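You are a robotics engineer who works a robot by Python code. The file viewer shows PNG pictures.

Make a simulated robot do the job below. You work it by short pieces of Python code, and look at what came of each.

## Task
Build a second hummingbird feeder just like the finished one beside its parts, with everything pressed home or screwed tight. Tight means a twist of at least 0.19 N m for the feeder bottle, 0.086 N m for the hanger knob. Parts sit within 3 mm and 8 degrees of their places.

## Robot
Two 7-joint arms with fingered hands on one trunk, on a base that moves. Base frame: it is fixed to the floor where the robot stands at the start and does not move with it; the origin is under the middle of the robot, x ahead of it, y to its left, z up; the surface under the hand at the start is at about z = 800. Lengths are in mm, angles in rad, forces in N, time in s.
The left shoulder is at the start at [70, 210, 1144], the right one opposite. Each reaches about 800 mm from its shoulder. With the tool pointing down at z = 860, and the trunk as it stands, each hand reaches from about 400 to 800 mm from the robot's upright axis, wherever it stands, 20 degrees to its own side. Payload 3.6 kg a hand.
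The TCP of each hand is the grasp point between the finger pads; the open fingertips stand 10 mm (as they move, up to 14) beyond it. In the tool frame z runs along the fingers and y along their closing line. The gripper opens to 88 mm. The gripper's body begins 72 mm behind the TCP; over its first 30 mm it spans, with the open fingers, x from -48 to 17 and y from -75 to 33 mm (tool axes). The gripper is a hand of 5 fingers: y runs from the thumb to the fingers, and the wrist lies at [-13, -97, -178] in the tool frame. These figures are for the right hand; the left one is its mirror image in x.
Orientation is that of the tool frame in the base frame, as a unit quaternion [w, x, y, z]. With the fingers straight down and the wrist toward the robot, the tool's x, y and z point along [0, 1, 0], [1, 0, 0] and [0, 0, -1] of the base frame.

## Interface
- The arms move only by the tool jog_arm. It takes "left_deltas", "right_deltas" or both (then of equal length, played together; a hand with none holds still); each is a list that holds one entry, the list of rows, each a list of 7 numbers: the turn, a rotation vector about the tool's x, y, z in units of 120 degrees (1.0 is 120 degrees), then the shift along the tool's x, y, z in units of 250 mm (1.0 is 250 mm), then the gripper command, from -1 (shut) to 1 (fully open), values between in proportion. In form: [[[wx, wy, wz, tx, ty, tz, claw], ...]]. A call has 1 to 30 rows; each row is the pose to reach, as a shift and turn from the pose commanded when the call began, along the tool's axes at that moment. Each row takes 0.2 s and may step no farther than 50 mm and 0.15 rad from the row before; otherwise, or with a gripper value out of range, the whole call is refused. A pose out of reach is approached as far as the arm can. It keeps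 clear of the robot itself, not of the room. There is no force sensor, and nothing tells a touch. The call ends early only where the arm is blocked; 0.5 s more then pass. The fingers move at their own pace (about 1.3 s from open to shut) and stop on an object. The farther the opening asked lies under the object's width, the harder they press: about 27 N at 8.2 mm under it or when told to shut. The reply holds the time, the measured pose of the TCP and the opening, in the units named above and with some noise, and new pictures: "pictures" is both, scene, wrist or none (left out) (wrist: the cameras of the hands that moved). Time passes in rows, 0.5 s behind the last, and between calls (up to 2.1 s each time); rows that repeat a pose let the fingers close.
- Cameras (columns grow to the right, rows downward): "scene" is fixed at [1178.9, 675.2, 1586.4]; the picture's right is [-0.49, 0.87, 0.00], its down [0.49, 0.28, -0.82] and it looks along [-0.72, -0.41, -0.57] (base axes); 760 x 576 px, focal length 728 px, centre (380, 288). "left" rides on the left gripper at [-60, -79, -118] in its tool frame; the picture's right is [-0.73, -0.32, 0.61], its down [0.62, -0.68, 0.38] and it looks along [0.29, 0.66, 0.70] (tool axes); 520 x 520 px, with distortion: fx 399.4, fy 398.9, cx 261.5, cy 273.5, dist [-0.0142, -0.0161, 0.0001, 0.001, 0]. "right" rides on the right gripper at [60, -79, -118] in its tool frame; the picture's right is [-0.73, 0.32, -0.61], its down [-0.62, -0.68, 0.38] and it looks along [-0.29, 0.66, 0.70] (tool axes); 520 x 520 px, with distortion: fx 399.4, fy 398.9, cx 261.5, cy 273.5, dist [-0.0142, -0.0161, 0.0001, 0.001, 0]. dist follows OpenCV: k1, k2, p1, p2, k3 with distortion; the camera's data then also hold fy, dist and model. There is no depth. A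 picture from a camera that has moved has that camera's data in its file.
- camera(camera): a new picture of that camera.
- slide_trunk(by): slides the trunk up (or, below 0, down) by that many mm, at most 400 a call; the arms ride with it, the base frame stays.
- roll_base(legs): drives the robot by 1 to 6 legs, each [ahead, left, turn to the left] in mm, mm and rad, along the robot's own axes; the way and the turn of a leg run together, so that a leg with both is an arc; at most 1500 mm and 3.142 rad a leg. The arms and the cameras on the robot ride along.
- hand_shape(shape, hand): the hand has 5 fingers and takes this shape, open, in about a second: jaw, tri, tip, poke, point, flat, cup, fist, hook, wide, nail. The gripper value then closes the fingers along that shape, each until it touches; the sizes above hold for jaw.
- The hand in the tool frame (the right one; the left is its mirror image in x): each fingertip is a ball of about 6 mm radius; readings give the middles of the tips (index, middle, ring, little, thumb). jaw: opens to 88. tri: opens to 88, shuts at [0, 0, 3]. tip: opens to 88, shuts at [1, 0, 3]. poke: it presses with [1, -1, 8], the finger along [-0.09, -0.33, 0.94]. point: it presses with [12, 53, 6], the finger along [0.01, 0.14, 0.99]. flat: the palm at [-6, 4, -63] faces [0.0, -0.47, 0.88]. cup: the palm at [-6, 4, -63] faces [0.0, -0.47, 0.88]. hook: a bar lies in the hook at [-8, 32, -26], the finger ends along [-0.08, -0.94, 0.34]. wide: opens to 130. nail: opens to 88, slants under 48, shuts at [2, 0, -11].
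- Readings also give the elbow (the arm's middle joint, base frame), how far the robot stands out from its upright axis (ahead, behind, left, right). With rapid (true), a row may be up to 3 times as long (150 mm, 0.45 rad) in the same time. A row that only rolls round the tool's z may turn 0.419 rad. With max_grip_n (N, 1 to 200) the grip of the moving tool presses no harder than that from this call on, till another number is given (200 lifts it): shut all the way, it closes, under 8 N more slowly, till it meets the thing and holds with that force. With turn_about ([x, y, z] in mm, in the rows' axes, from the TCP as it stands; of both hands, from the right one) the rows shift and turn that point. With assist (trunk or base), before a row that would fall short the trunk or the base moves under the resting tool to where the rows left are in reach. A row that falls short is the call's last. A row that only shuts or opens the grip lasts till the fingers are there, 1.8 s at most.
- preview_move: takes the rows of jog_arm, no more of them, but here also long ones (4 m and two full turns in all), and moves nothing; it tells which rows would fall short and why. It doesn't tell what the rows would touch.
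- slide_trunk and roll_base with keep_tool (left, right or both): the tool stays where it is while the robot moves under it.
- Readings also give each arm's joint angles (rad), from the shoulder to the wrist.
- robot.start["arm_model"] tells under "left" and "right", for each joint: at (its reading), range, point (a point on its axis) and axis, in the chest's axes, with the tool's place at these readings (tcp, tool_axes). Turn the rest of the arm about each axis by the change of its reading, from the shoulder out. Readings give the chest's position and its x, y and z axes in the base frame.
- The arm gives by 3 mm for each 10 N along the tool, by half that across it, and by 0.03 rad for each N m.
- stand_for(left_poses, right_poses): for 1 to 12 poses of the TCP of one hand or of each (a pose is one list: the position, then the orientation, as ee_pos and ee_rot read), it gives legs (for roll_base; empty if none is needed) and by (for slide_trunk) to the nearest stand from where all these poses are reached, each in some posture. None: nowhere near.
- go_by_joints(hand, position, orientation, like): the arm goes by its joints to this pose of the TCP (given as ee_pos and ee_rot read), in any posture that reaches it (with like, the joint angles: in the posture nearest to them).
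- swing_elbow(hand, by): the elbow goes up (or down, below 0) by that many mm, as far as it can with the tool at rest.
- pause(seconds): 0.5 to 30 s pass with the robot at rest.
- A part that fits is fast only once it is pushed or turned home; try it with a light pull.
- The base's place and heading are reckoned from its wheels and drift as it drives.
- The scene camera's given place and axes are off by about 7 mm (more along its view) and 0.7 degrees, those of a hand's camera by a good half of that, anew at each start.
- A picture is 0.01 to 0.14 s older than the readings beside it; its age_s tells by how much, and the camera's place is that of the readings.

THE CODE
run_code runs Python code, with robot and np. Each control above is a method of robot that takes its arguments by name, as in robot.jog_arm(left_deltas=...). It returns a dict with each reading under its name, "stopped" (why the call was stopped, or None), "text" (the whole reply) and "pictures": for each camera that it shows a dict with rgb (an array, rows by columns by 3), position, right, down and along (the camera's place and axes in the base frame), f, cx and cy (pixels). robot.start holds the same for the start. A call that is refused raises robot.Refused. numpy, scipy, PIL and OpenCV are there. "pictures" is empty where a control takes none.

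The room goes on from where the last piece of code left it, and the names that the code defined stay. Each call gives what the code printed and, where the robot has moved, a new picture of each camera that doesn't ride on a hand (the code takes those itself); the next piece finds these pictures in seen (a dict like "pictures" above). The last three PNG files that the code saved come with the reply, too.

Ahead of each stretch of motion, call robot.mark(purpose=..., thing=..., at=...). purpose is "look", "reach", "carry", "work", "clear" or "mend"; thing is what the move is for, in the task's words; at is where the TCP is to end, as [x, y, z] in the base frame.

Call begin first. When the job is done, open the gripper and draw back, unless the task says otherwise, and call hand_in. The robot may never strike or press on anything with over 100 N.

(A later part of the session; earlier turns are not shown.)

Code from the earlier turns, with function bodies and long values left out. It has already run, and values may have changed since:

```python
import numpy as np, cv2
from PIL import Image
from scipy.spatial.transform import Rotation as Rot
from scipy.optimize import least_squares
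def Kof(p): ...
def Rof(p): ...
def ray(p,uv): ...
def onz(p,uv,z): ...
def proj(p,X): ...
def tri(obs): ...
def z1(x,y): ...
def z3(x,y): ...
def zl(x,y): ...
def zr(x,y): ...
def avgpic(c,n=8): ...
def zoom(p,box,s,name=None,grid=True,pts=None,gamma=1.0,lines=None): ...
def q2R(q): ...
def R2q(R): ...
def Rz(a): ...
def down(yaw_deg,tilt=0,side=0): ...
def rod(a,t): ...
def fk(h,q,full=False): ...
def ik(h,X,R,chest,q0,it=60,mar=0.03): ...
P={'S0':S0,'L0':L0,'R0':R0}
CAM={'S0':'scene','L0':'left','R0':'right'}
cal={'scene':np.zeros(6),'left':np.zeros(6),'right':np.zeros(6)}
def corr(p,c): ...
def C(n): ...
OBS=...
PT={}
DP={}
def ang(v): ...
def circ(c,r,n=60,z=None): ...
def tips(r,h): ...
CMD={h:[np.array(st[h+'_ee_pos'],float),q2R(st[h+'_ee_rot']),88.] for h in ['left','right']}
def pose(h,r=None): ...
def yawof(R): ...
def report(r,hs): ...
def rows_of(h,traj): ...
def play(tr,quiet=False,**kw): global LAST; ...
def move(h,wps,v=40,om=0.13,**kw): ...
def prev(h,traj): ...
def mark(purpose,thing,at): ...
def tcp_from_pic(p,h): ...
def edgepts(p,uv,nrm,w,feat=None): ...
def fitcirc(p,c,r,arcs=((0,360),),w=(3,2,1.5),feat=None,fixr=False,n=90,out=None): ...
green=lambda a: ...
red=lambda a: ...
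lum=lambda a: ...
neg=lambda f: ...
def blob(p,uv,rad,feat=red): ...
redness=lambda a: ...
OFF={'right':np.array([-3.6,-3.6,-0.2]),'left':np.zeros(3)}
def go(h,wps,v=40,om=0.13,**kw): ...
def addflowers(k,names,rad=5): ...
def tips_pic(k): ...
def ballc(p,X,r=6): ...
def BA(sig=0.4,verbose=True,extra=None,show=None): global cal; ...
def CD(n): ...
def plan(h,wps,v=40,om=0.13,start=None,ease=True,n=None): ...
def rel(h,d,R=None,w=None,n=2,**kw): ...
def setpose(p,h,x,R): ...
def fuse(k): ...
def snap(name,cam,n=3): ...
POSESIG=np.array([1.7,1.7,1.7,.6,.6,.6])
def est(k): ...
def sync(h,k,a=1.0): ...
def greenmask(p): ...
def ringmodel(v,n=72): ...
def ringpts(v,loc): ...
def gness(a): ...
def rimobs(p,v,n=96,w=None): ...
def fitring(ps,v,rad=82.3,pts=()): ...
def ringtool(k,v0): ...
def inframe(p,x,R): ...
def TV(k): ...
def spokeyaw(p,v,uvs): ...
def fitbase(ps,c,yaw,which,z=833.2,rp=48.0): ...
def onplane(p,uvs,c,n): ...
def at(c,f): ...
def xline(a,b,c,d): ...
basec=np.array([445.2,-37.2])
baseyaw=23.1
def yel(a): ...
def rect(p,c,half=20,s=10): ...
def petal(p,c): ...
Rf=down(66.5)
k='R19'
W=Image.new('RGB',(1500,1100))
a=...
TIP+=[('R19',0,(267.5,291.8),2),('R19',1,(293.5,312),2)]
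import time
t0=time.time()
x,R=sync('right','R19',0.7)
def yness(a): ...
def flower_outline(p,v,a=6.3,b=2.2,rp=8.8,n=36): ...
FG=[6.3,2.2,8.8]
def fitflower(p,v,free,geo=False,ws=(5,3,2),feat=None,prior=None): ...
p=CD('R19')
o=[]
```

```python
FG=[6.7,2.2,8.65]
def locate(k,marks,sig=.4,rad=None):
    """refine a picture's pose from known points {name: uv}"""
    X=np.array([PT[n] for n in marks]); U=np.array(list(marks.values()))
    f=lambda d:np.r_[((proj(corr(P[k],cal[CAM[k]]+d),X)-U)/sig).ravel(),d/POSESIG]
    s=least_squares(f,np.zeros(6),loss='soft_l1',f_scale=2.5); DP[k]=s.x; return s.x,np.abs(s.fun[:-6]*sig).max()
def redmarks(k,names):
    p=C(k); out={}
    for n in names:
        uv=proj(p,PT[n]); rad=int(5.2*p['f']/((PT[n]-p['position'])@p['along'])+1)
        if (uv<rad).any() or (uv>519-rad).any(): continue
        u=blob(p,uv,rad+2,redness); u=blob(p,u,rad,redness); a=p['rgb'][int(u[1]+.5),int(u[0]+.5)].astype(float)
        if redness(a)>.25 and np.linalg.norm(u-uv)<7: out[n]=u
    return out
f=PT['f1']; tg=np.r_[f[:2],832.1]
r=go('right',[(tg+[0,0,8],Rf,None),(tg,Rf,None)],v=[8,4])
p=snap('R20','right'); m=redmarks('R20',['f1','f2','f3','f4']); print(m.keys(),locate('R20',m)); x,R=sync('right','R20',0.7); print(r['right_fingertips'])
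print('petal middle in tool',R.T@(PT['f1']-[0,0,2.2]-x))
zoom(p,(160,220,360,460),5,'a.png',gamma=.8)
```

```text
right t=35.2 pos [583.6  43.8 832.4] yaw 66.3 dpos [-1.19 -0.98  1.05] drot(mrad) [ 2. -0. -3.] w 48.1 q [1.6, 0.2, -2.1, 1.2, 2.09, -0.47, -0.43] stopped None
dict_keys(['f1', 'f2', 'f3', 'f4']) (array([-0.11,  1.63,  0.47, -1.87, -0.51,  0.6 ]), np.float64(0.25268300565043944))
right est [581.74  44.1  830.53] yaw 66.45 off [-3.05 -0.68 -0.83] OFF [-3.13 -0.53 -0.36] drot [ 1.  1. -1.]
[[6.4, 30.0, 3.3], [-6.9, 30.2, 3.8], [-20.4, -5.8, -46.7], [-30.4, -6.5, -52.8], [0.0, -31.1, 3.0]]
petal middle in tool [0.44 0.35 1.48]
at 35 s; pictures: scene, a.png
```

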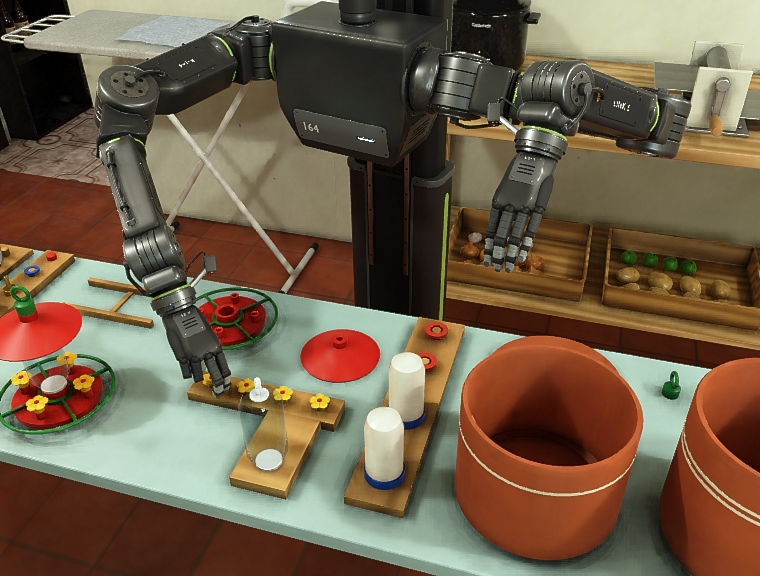

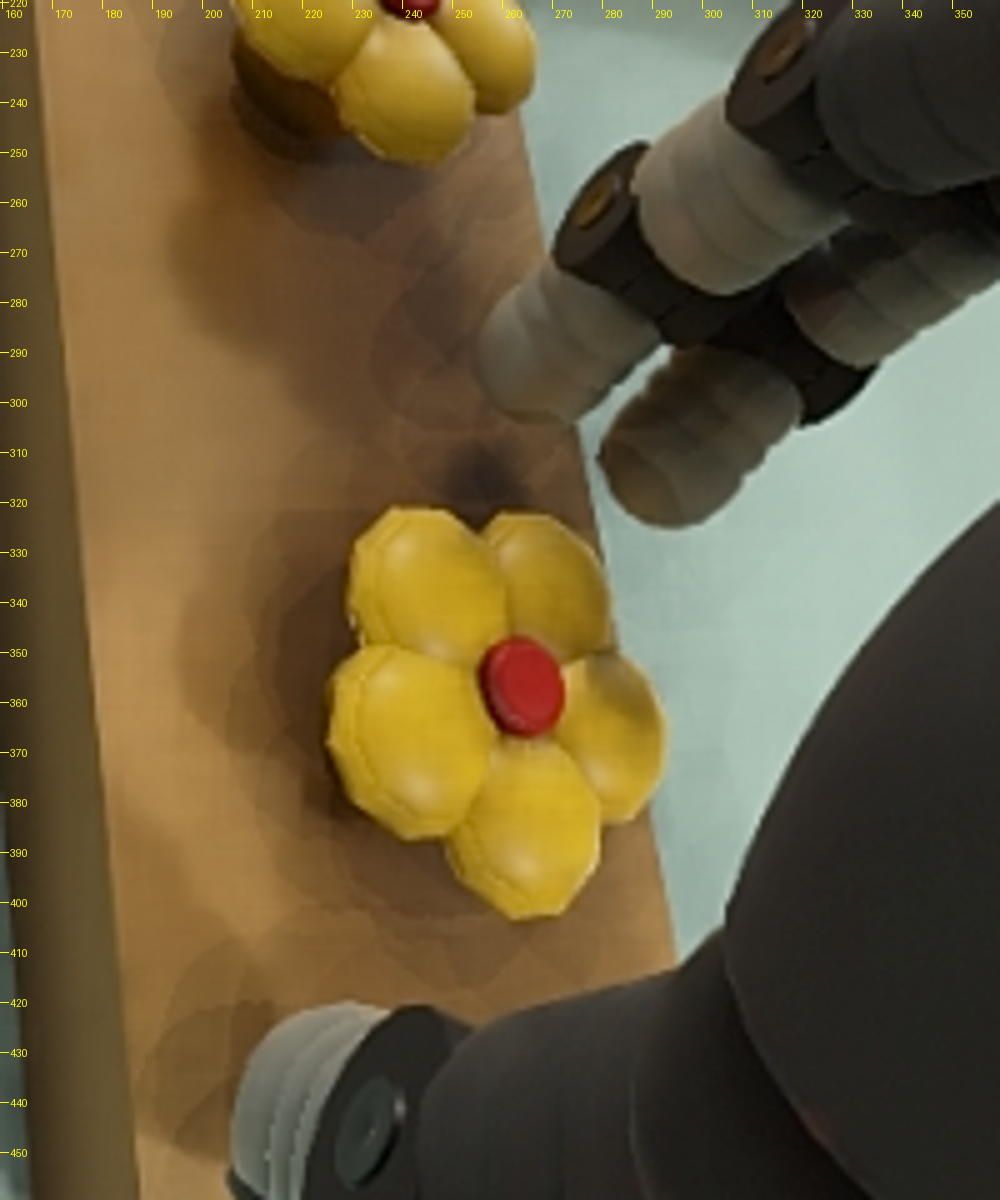

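```python
def flowertool(k,v0=None,free=(0,1,2,5),feat=None):
    p=TV(k); v0=np.r_[0,0,-3,0,0,0] if v0 is None else v0
    u=blob(p,proj(p,v0[:3]+[0,0,2.2]),16,redness); u=blob(p,u,13,redness); u=blob(p,u,13,redness)
    c=onz(p,u,v0[2]+2.2); v0=np.r_[c[:2],v0[2:]]
    v,g,e,m=fitflower(p,v0,list(free),ws=(6,4,2),feat=feat)
    Rr=Rot.from_rotvec([v[3],v[4],0]).as_matrix()
    print(k,'flower (tool y, tool x, up)',v[:3],'tilt',np.degrees(v[3:5]),'petal',round(np.degrees(v[5]),1),'n',len(e),'res',round(m,2),'red off px',u-proj(p,v[:3]+2.2*Rr[:,2]))
    return v,e,u
flowertool('R19',np.r_[0.6,-1.2,-24.8,0,0,0]); flowertool('R20',np.r_[0,0,-2,0,0,0])
x0,R0_,_=CMD['right']; x1=x0+R0_@np.array([0.4,0.3,-1.2])
mark('reach','flower',x1+OFF['right'])
r=play({'right':[(x1,R0_,48),(x1,R0_,14),(x1,R0_,14)]},max_grip_n=4)
p=snap('R21','right'); m=redmarks('R21',['f2','f3','f4']); print(m.keys(),locate('R21',m)); x,R=sync('right','R21',0.5); print(r['right_fingertips'])
v,e,u=flowertool('R21')
zoom(p,(180,260,340,460),6,'a.png',gamma=.8,pts=e)
```

```text
R19 flower (tool y, tool x, up) [  0.32  -0.86 -24.44] tilt [0. 0.] petal -0.0 n 81 res 0.17 red off px [0.3 0.1]
R20 flower (tool y, tool x, up) [-0.32  0.98 -0.69] tilt [0. 0.] petal 0.0 n 81 res 0.25 red off px [0.38 0.01]
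right t=36.7 pos [582.6  43.8 831.7] yaw 66.5 dpos [-1.94 -1.42 -0.85] drot(mrad) [ 2. -2. -1.] w 20.8 q [1.6, 0.2, -2.1, 1.2, 2.09, -0.48, -0.43] stopped None
dict_keys(['f2', 'f3', 'f4']) (array([-0.61,  0.82,  0.03, -0.77, -0.95,  0.16]), np.float64(0.36222059425725206))
right est [581.95  44.31 831.77] yaw 66.50 off [-2.59 -0.9  -0.78] OFF [-2.86 -0.72 -0.57] drot [ 1. -1. -0.]
[[8.7, 16.8, 4.6], [-7.4, 15.6, 2.9], [-20.8, -6.4, -50.1], [-31.9, -6.7, -54.3], [-0.3, -20.5, 2.7]]
R21 flower (tool y, tool x, up) [-1.69  1.72 -1.29] tilt [0. 0.] petal -1.6 n 68 res 0.34 red off px [-0.16 -0.01]
at 37 s; pictures: scene, a.png
```

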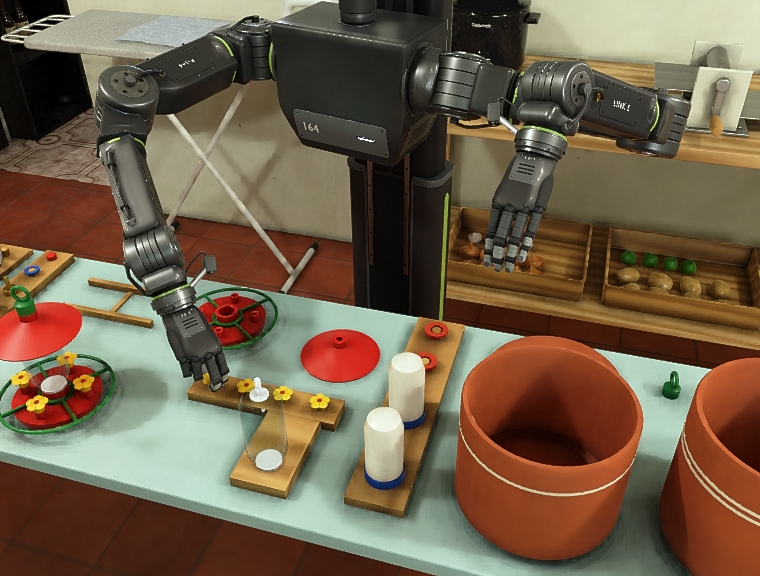

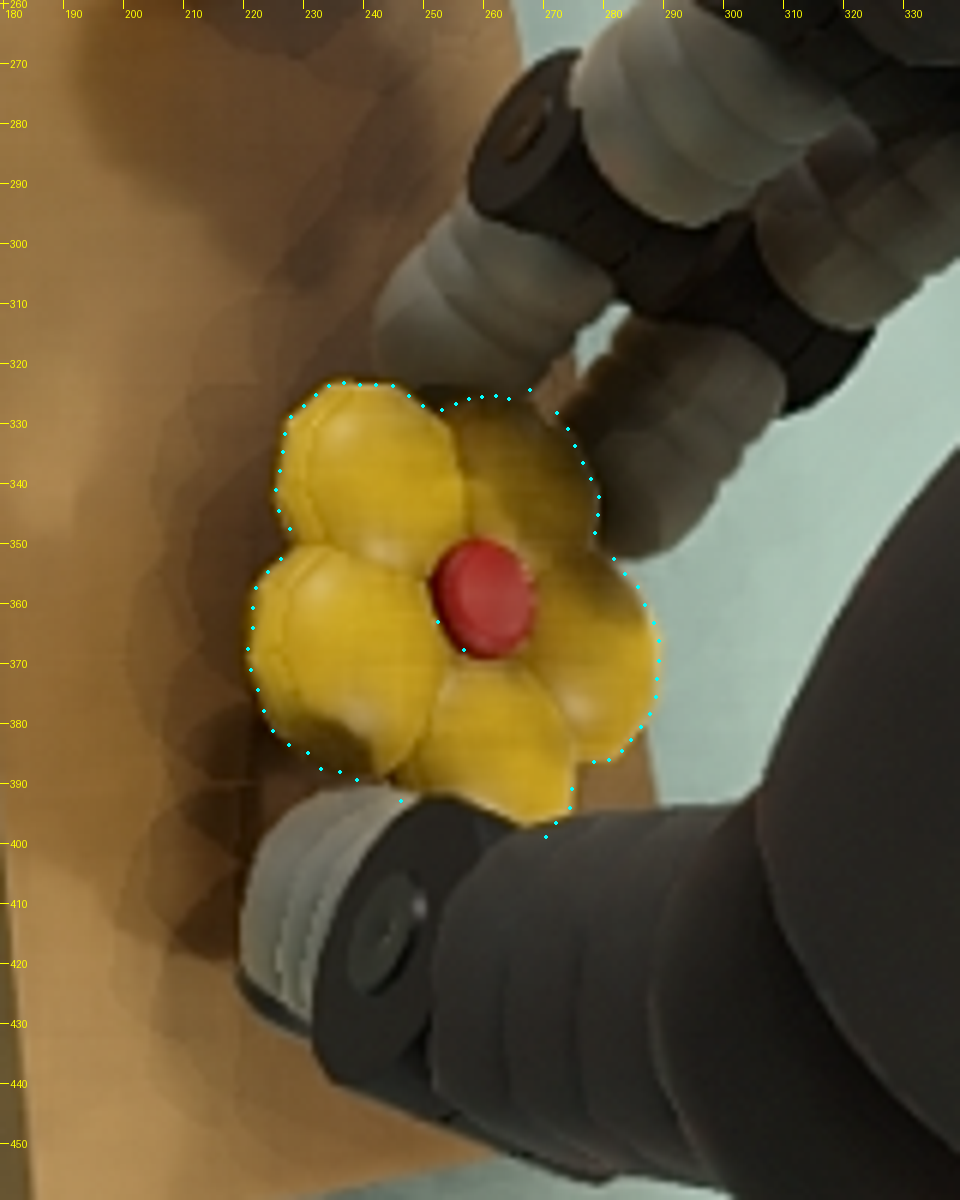

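```python
def portpos(i,z=833.1): a=np.radians(baseyaw+90*i); return np.r_[basec+48*np.array([np.cos(a),np.sin(a)]),z]
mark('carry','flower',portpos(2,850))
x0,R0_,w=CMD['right']
r=play({'right':[(x0+[0,0,d],R0_,w) for d in (3,9,17,27,34)]})
p=snap('R22','right'); s=snap('S22','scene',6); x,R=sync('right','R22',0.3); print(r['right_fingertips'])
v,e,u=flowertool('R22',v)
zoom(p,(180,260,340,460),6,'a.png',gamma=.8,pts=e)
zoom(s,(175,335,255,400),12,'b.png',gamma=.8)
```

```text
right t=38.3 pos [582.2  45.1 866.3] yaw 66.5 dpos [-2.34 -0.12 -0.25] drot(mrad) [ 2. -2. -1.] w 20.8 q [1.67, 0.22, -2.08, 1.25, 2.08, -0.52, -0.39] stopped None
right est [582.55  45.77 866.59] yaw 66.46 off [-1.99  0.55  0.04] OFF [-2.6  -0.34 -0.39] drot [ 2. -2. -1.]
[[8.7, 16.8, 4.6], [-6.7, 15.0, 3.3], [-20.7, -5.2, -51.7], [-30.4, -5.7, -56.4], [-0.3, -20.5, 2.7]]
R22 flower (tool y, tool x, up) [-0.54  0.96 -2.96] tilt [0. 0.] petal -2.9 n 69 res 0.37 red off px [-0.2   0.54]
at 38 s; pictures: scene, a.png, b.png
```

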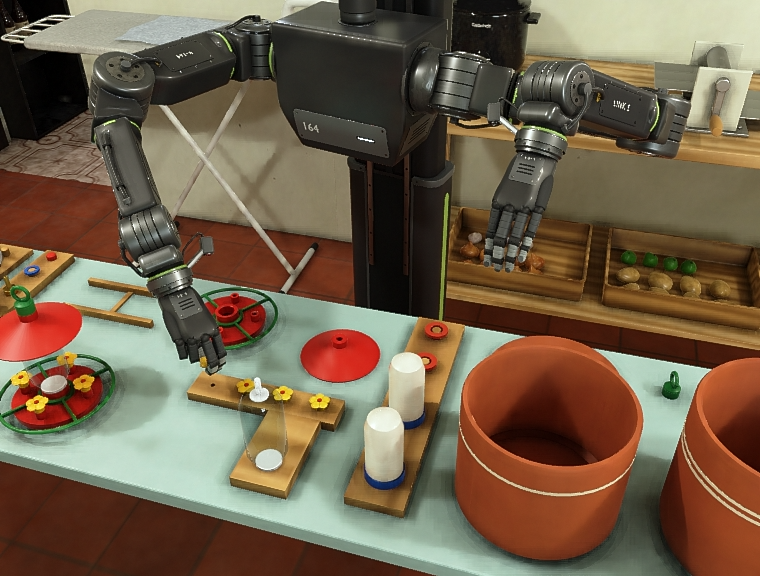

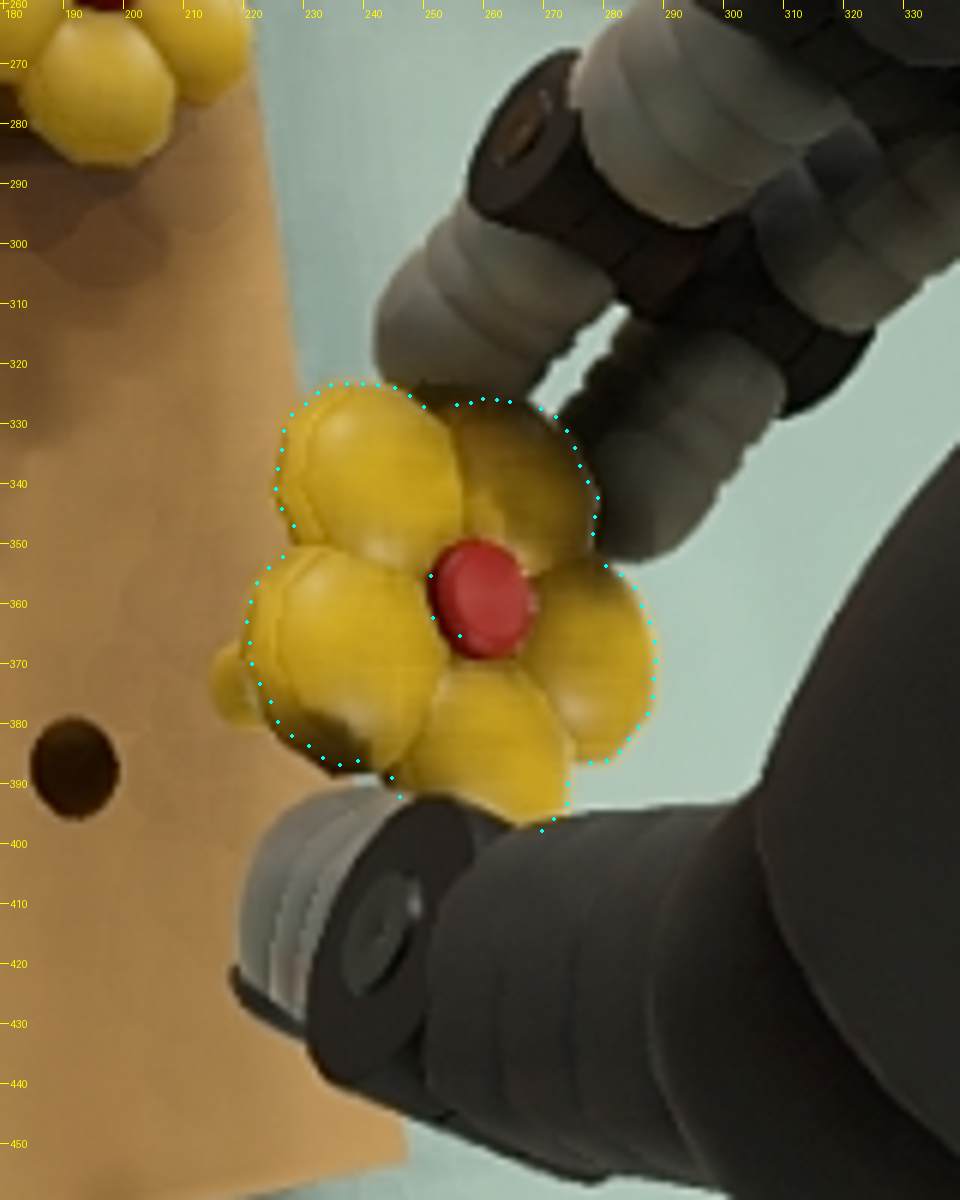

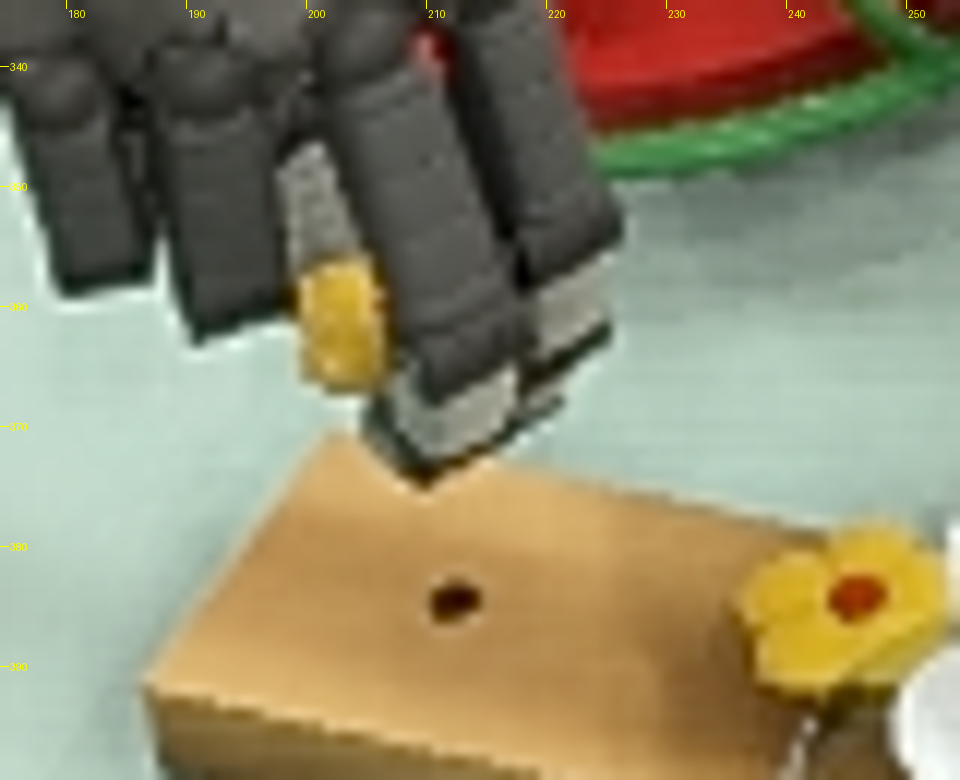

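```python
p=TV('R22'); zh=-2.8
head=onz(p,u,zh+2.2); head[2]=zh; print('head',head)
for Ls in (21,22,23,24,25,26):
    a=fitcirc(p,onz(p,(220.3,373.3),zh-Ls),2.9,feat=neg(lambda a:a[...,1]-a[...,2]),arcs=((75,215),),n=40,w=(3,2),fixr=True); print(Ls,a[0],a[0][:2]-head[:2],a[2],round(a[3],2))
pw=C('R22'); print('hole',fitcirc(pw,onz(pw,(192,387.5),815.6),3.6,feat=lum,n=40))
zoom(p,(205,355,240,390),24,'a.png',gamma=.9,pts=proj(p,circ(a[0],2.9,24)))
```

```text
head [-0.88  1.04 -2.8 ]
21 [ -2.14   2.22 -23.8 ] [-1.27  1.19] [220.8  373.97] 0.03
22 [ -1.64   1.81 -24.8 ] [-0.76  0.77] [220.75 373.99] 0.03
23 [ -1.14   1.39 -25.8 ] [-0.26  0.35] [220.7  374.01] 0.03
24 [ -0.63   0.97 -26.8 ] [ 0.25 -0.06] [220.65 374.03] 0.03
25 [ -0.13   0.56 -27.8 ] [ 0.75 -0.48] [220.6  374.04] 0.04
26 [  0.38   0.14 -28.8 ] [ 1.26 -0.89] [220.55 374.06] 0.03
hole (array([581.74,  44.61, 815.6 ]), np.float64(3.6845662583579815), array([191.98, 387.5 ]), np.float64(0.04054116610227965))
at 38 s; pictures: a.png
```

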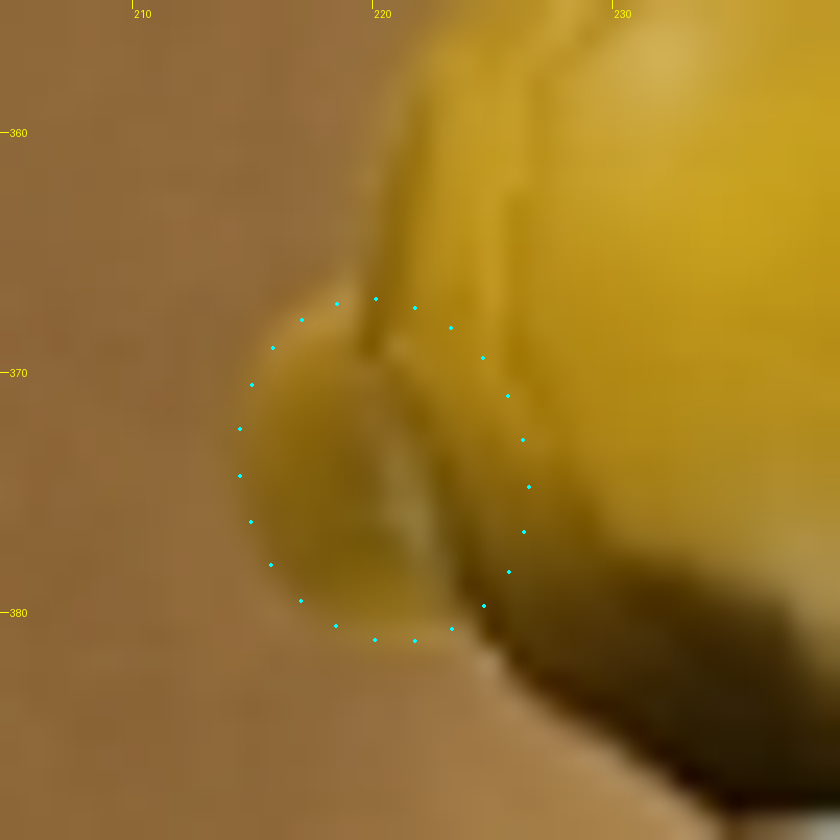

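```python
tipT=np.array([1.1,-0.8,26.5]); Rp=down(79.5); pp_=portpos(2)
tg=pp_+[0,0,7]-Rp@tipT
r=go('right',[((560,32,880),down(69),None),(tg+[18,10,14],down(78.5),None),(tg,Rp,None)],v=[25,35,12])
p=snap('R23','right'); x,R=sync('right','R23',0.6); print(r['right_fingertips'])
v,e,u=flowertool('R23',v)
zoom(p,(0,100,420,520),3,'a.png',gamma=.7,pts=np.vstack([proj(p,circ(portpos(i),7.2,16)) for i in range(4)]+[proj(p,circ(np.r_[basec,835.6],19,30))]))
```

```text
right t=40.8 pos [399.5 -56.4 867.8] yaw 79.2 dpos [-5.37 -1.29  0.81] drot(mrad) [-4.  0. -5.] w 20.8 q [1.81, 0.73, -2.2, 2.13, 1.51, -0.44, -0.04] stopped None
right est [400.5  -56.44 867.96] yaw 79.19 off [-4.37 -1.33  0.98] OFF [-3.66 -0.93  0.43] drot [-3.  0. -5.]
[[8.7, 16.8, 4.6], [-6.7, 15.0, 3.3], [-20.7, -5.2, -51.7], [-30.4, -5.7, -56.4], [-0.3, -20.5, 2.7]]
R23 flower (tool y, tool x, up) [-2.1   2.1  -0.85] tilt [0. 0.] petal -2.1 n 65 res 0.41 red off px [-0.07  0.26]
at 41 s; pictures: scene, a.png
```

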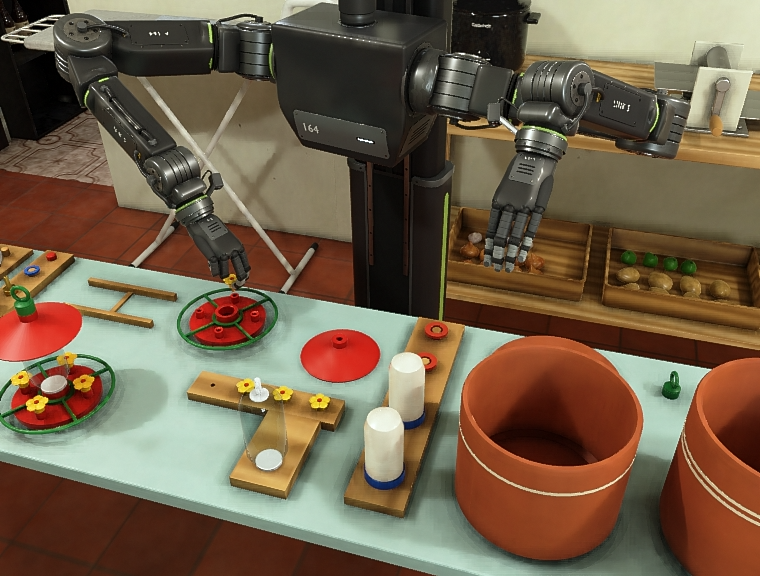

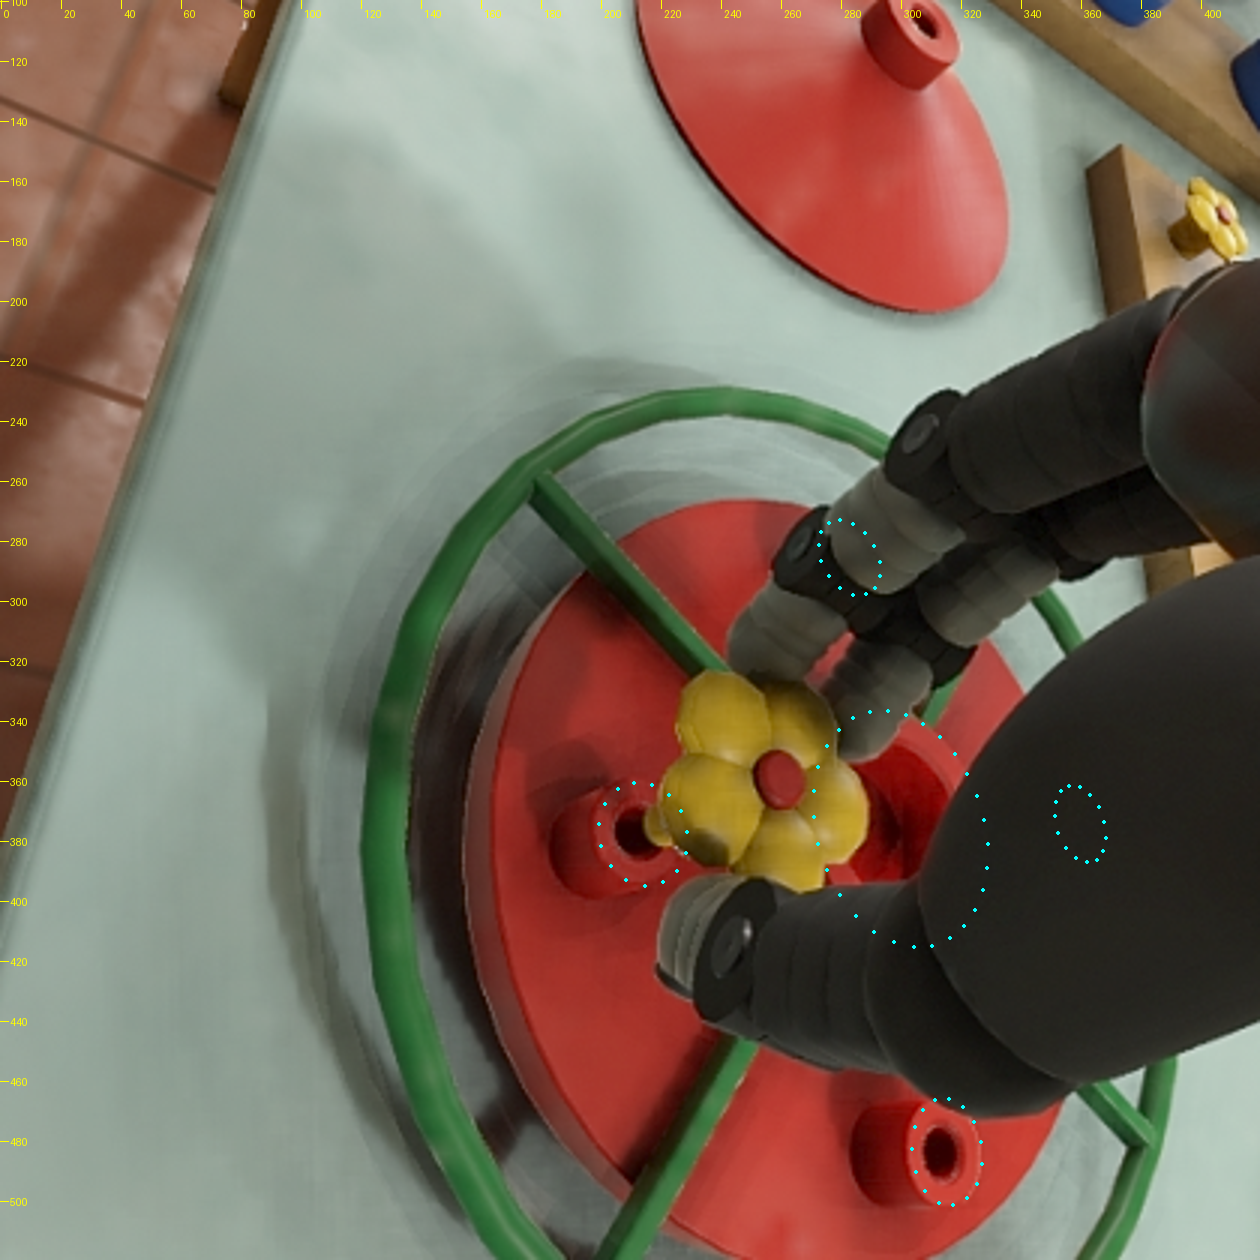

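```python
def stemtip(k,uv=(220.7,374),zt=-26.5):
    p=TV(k); a=fitcirc(p,onz(p,uv,zt),2.9,feat=neg(lambda a:a[...,1]-a[...,2]),arcs=((75,215),),n=40,w=(4,3,2),fixr=True)
    return np.array([a[0][1],a[0][0],-zt]),a
p=C('R23'); o=[]
a2=fitcirc(p,portpos(2),7.22,arcs=((110,330),),w=(3,2,1.5),out=o,fixr=False); a3=fitcirc(p,onz(p,(314.5,483.5),833.1),7.22,w=(3,2,1.5),out=o,arcs=((130,400),))
h2=fitcirc(p,a2[0]-[0,0,1],3.2,feat=lum,arcs=((100,330),),w=(3,2,1.5),out=o,n=40); h3=fitcirc(p,a3[0]-[0,0,1],3.2,feat=lum,w=(3,2,1.5),out=o,n=40)
print(a2,a3,h2,h3,sep='\n'); print('spacing',np.linalg.norm(a2[0]-a3[0]),np.linalg.norm(h2[0]-h3[0]))
tt,a=stemtip('R23'); x,R=tcp_from_pic(P['R23'],'right'); print('tip',tt,x+R@tt,a[2])
W=Image.new('RGB',(1400,700)); W.paste(zoom(p,(180,350,250,410),10,gamma=.7,pts=np.vstack(o)),(0,0)); W.paste(zoom(p,(275,450,345,510),10,gamma=.7,pts=np.vstack(o)),(700,0)); W.save('a.png')
```

```text
(array([400.11, -55.83, 833.1 ]), np.float64(7.12617070104318), array([212.45, 375.98]), np.float64(0.11242011219725256))
(array([463.57, -81.52, 833.1 ]), np.float64(7.5872702007269055), array([314.64, 483.28]), np.float64(0.06299220170460362))
(array([400.95, -55.83, 832.1 ]), np.float64(3.9440779851833687), array([212.86, 377.2 ]), np.float64(0.08894207818185329))
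(array([463.47, -81.84, 832.1 ]), np.float64(3.4483708765348), array([312.85, 484.01]), np.float64(0.05526549100534606))
spacing 68.45982183889947 67.71519793336267
tip [ 1.24 -1.05 26.5 ] [399.08 -57.33 841.47] [220.14 374.38]
at 41 s; pictures: a.png
```

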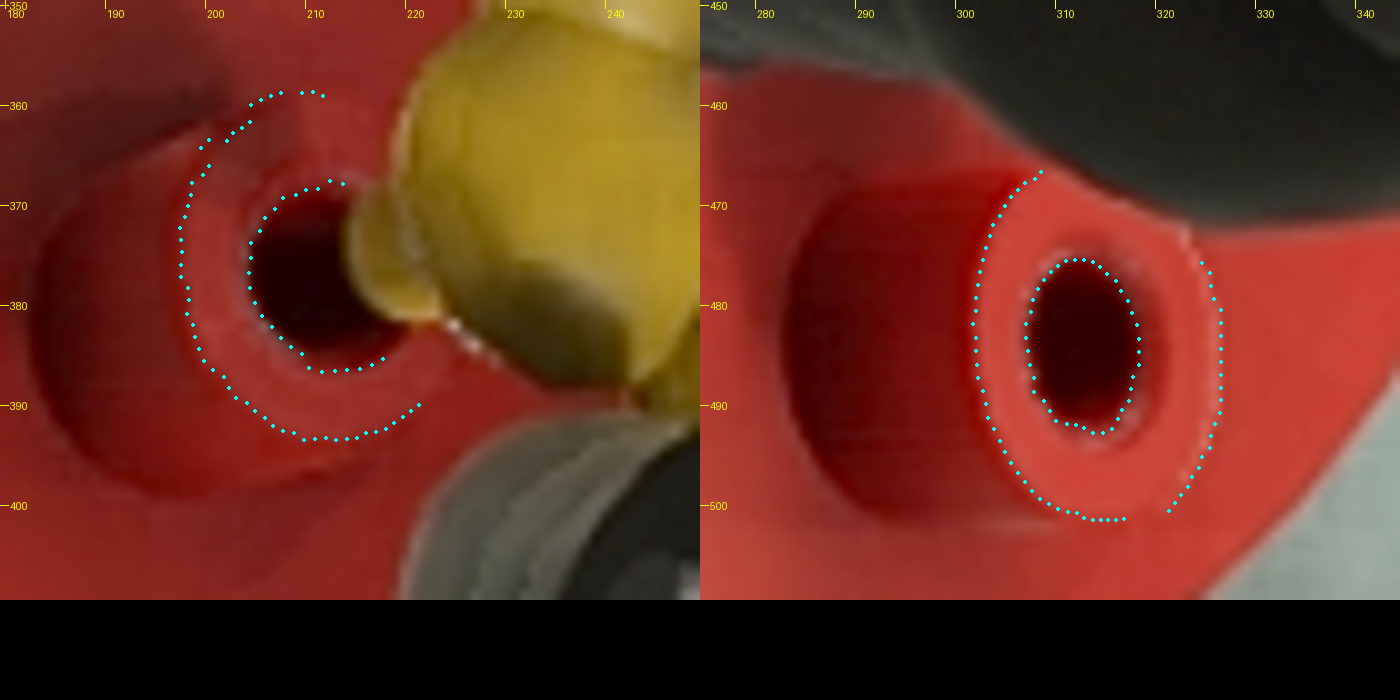

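```python
x0,R0_,w=CMD['right']; d=np.array([1.4,1.5,0])
r=play({'right':[(x0+d+[0,0,-z],R0_,w) for z in (3,6.5,9.5,12.5,15)]})
p=snap('R24','right'); s=snap('S24','scene',6); x,R=sync('right','R24',0.3); print(r['right_fingertips'])
v,e,u=flowertool('R24',v); print(u)
W=Image.new('RGB',(1700,900)); W.paste(zoom(p,(170,290,320,440),6,gamma=.7),(0,0)); W.paste(zoom(s,(205,265,265,325),13,gamma=.8),(910,0)); W.save('a.png')
```

```text
right t=42.2 pos [404.3 -53.2 851.2] yaw 79.2 dpos [-1.97  0.41 -0.79] drot(mrad) [-4.  0. -5.] w 21.7 q [1.77, 0.71, -2.2, 2.09, 1.48, -0.42, -0.04] stopped None
right est [404.69 -53.67 850.97] yaw 79.21 off [-1.59 -0.06 -1.01] OFF [-3.04 -0.67 -0.  ] drot [-3.  0. -5.]
[[8.7, 16.8, 4.6], [-6.7, 15.0, 3.3], [-20.7, -5.2, -51.7], [-30.4, -5.7, -56.4], [0.9, -20.5, 1.8]]
R24 flower (tool y, tool x, up) [-2.46  2.45 -0.46] tilt [0. 0.] petal -2.3 n 65 res 0.38 red off px [ 0.22 -0.03]
[259.2  359.39]
at 42 s; pictures: scene, a.png
```

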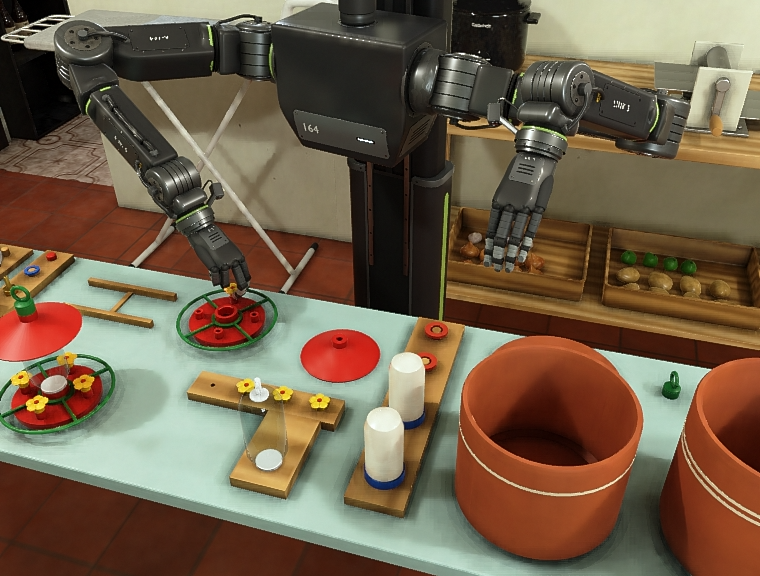

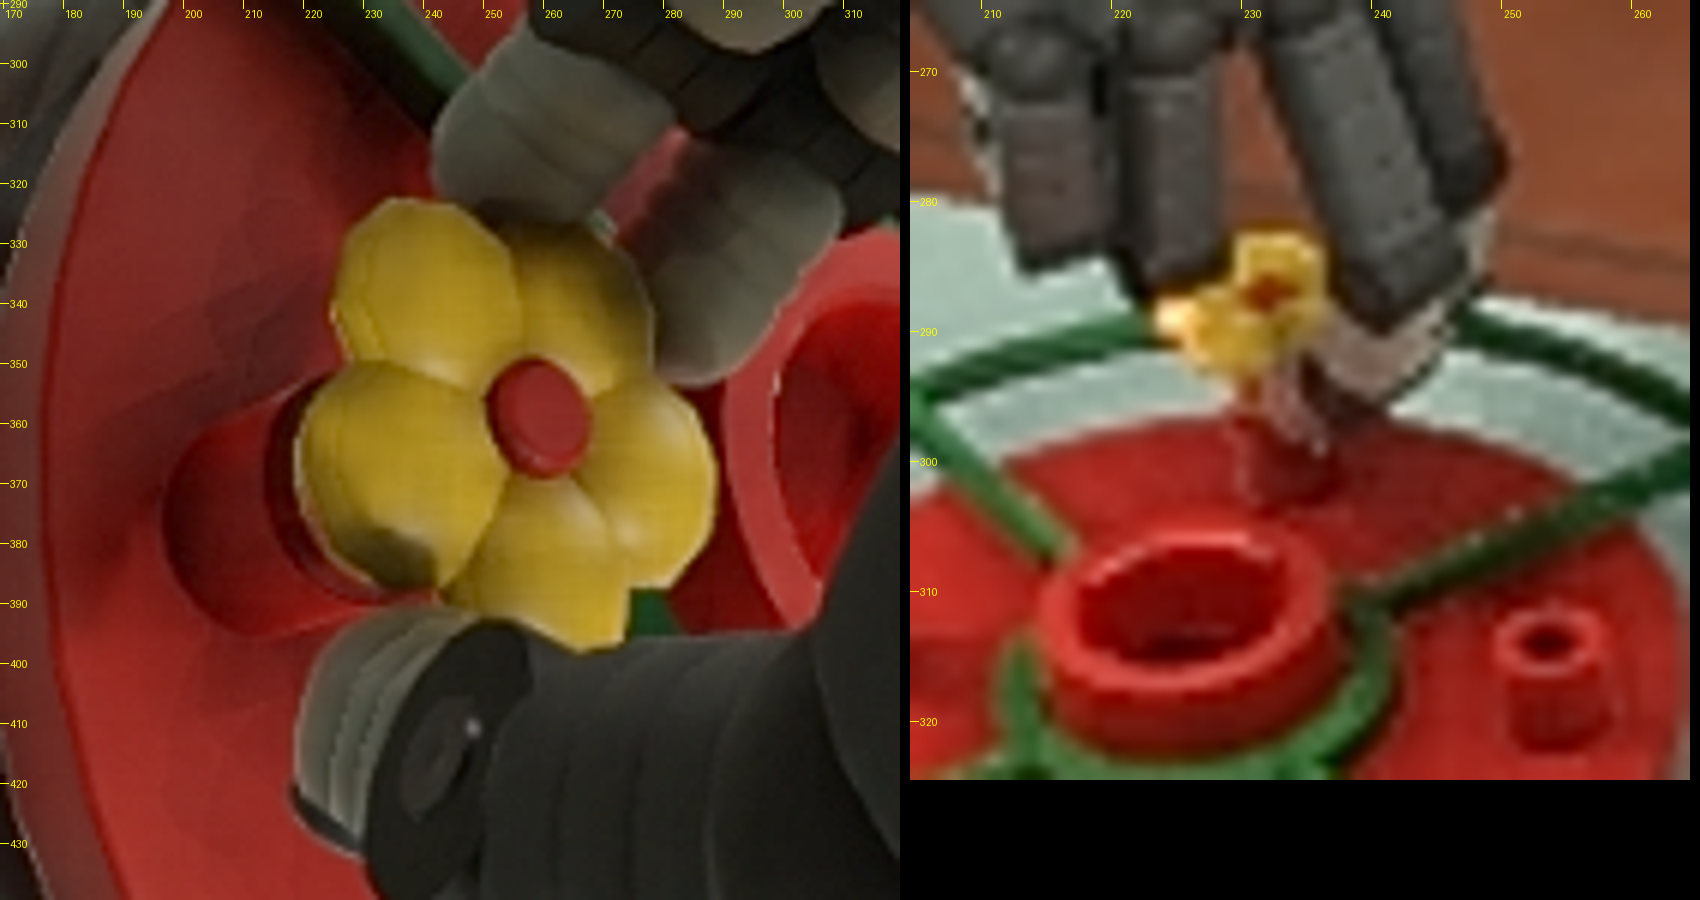

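```python
s=C('S24'); us=blob(s,(232,287),3,redness); d=ray(s,us); X=s['position']+d*(((portpos(2)-s['position'])[:2]@d[:2])/(d[:2]@d[:2])); print('red centre by scene',us,X)
x0,R0_,w=CMD['right']
mark('work','flower',portpos(2,855))
cx=x0+R0_@np.array([1.0,-0.9,0])
r=play({'right':[(x0+[0,0,-1],R0_,w),(x0+[0,0,-1],R0_,34),(x0+[0,0,4],R0_,34),(cx+[0,0,12],R0_,34),(cx+[0,0,14],R0_,3),(cx+[0,0,14],R0_,3)]},max_grip_n=12)
p=snap('R25','right'); s=snap('S25','scene',6); x,R=sync('right','R25',0.3); print(r['right_fingertips'])
W=Image.new('RGB',(1700,900)); W.paste(zoom(p,(160,290,310,440),6,gamma=.7,pts=proj(p,np.vstack([circ(portpos(2,846.9),15.3,30),portpos(2,849.1)]))),(0,0)); W.paste(zoom(s,(205,255,265,315),13,gamma=.8,pts=proj(s,portpos(2,849.1))),(910,0)); W.save('a.png')
```

```text
red centre by scene [232.09 287.11] [400.57 -55.53 850.18]
right t=44.8 pos [402.6 -55.3 865.2] yaw 79.2 dpos [-2.53 -0.99 -0.79] drot(mrad) [-4.  0. -5.] w 5.5 q [1.8, 0.73, -2.18, 2.12, 1.52, -0.45, -0.06] stopped None
right est [402.83 -54.85 865.49] yaw 79.19 off [-2.29 -0.53 -0.5 ] OFF [-2.82 -0.63 -0.15] drot [-4.  0. -5.]
[[7.1, 8.3, 3.8], [-7.6, 7.2, 3.6], [-20.2, -5.5, -47.5], [-29.2, -7.6, -52.7], [-0.3, -11.4, 2.8]]
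at 45 s; pictures: scene, a.png
```

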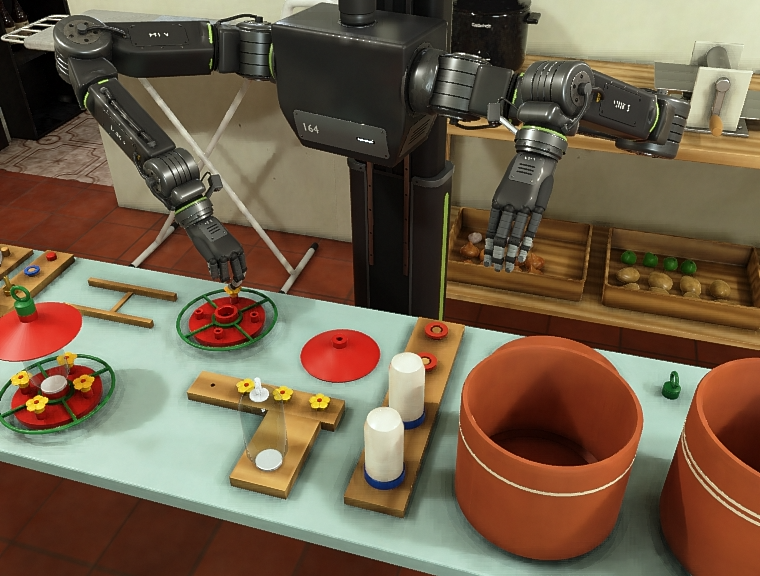

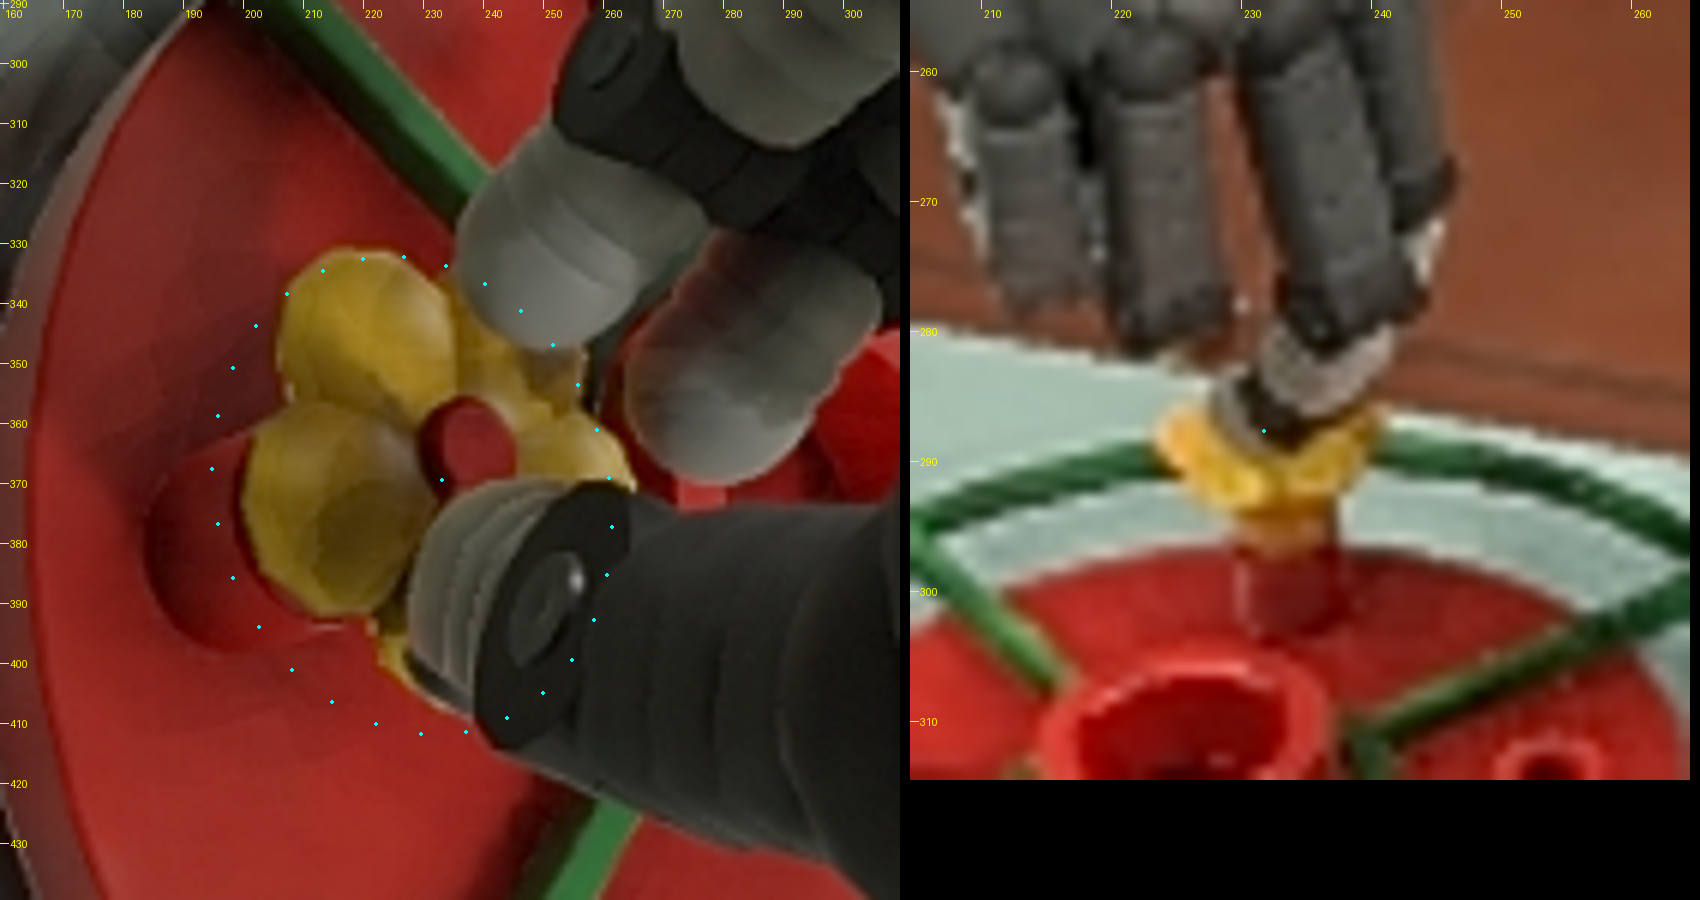

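```python
p=C('R25'); fl=onz(p,(237.7,364),850.2); x,R=tcp_from_pic(P['R25'],'right'); t=R.T@(fl-x); print(fl,t)
x0,R0_,w=CMD['right']; d=R0_@np.array([t[0]+0.3,t[1],0])
dz=t[2]-9.2   # gap to the petals
print('gap',dz)
r=play({'right':[(x0+d+[0,0,-z],R0_,w) for z in (dz*.6,dz+1,dz+4,dz+7)]})
p=snap('R26','right'); s=snap('S26','scene',6); x,R=est('R26'); print(x,x-CMD['right'][0]-OFF['right'],r['right_fingertips'])
W=Image.new('RGB',(1700,900)); W.paste(zoom(p,(160,290,310,440),6,gamma=.7),(0,0)); W.paste(zoom(s,(205,255,265,315),13,gamma=.8,pts=proj(s,portpos(2,849.1))),(910,0)); W.save('a.png')
```

```text
[401.8  -53.71 850.2 ] [ 1.24  0.99 15.29]
gap 6.087132620325274
right t=46.3 pos [400.8 -55.  859.6] yaw 79.2 dpos [-2.99 -1.94  6.7 ] drot(mrad) [-6.  1. -5.] w 4.4 q [1.78, 0.72, -2.19, 2.11, 1.48, -0.44, -0.04] stopped None
[401.04 -54.12 859.09] [ 0.06 -0.43  6.35] [[7.1, 7.9, 3.0], [-7.0, 7.3, 3.1], [-20.2, -5.5, -47.5], [-29.2, -7.6, -52.7], [0.0, -9.0, 1.5]]
at 46 s; pictures: scene, a.png
```

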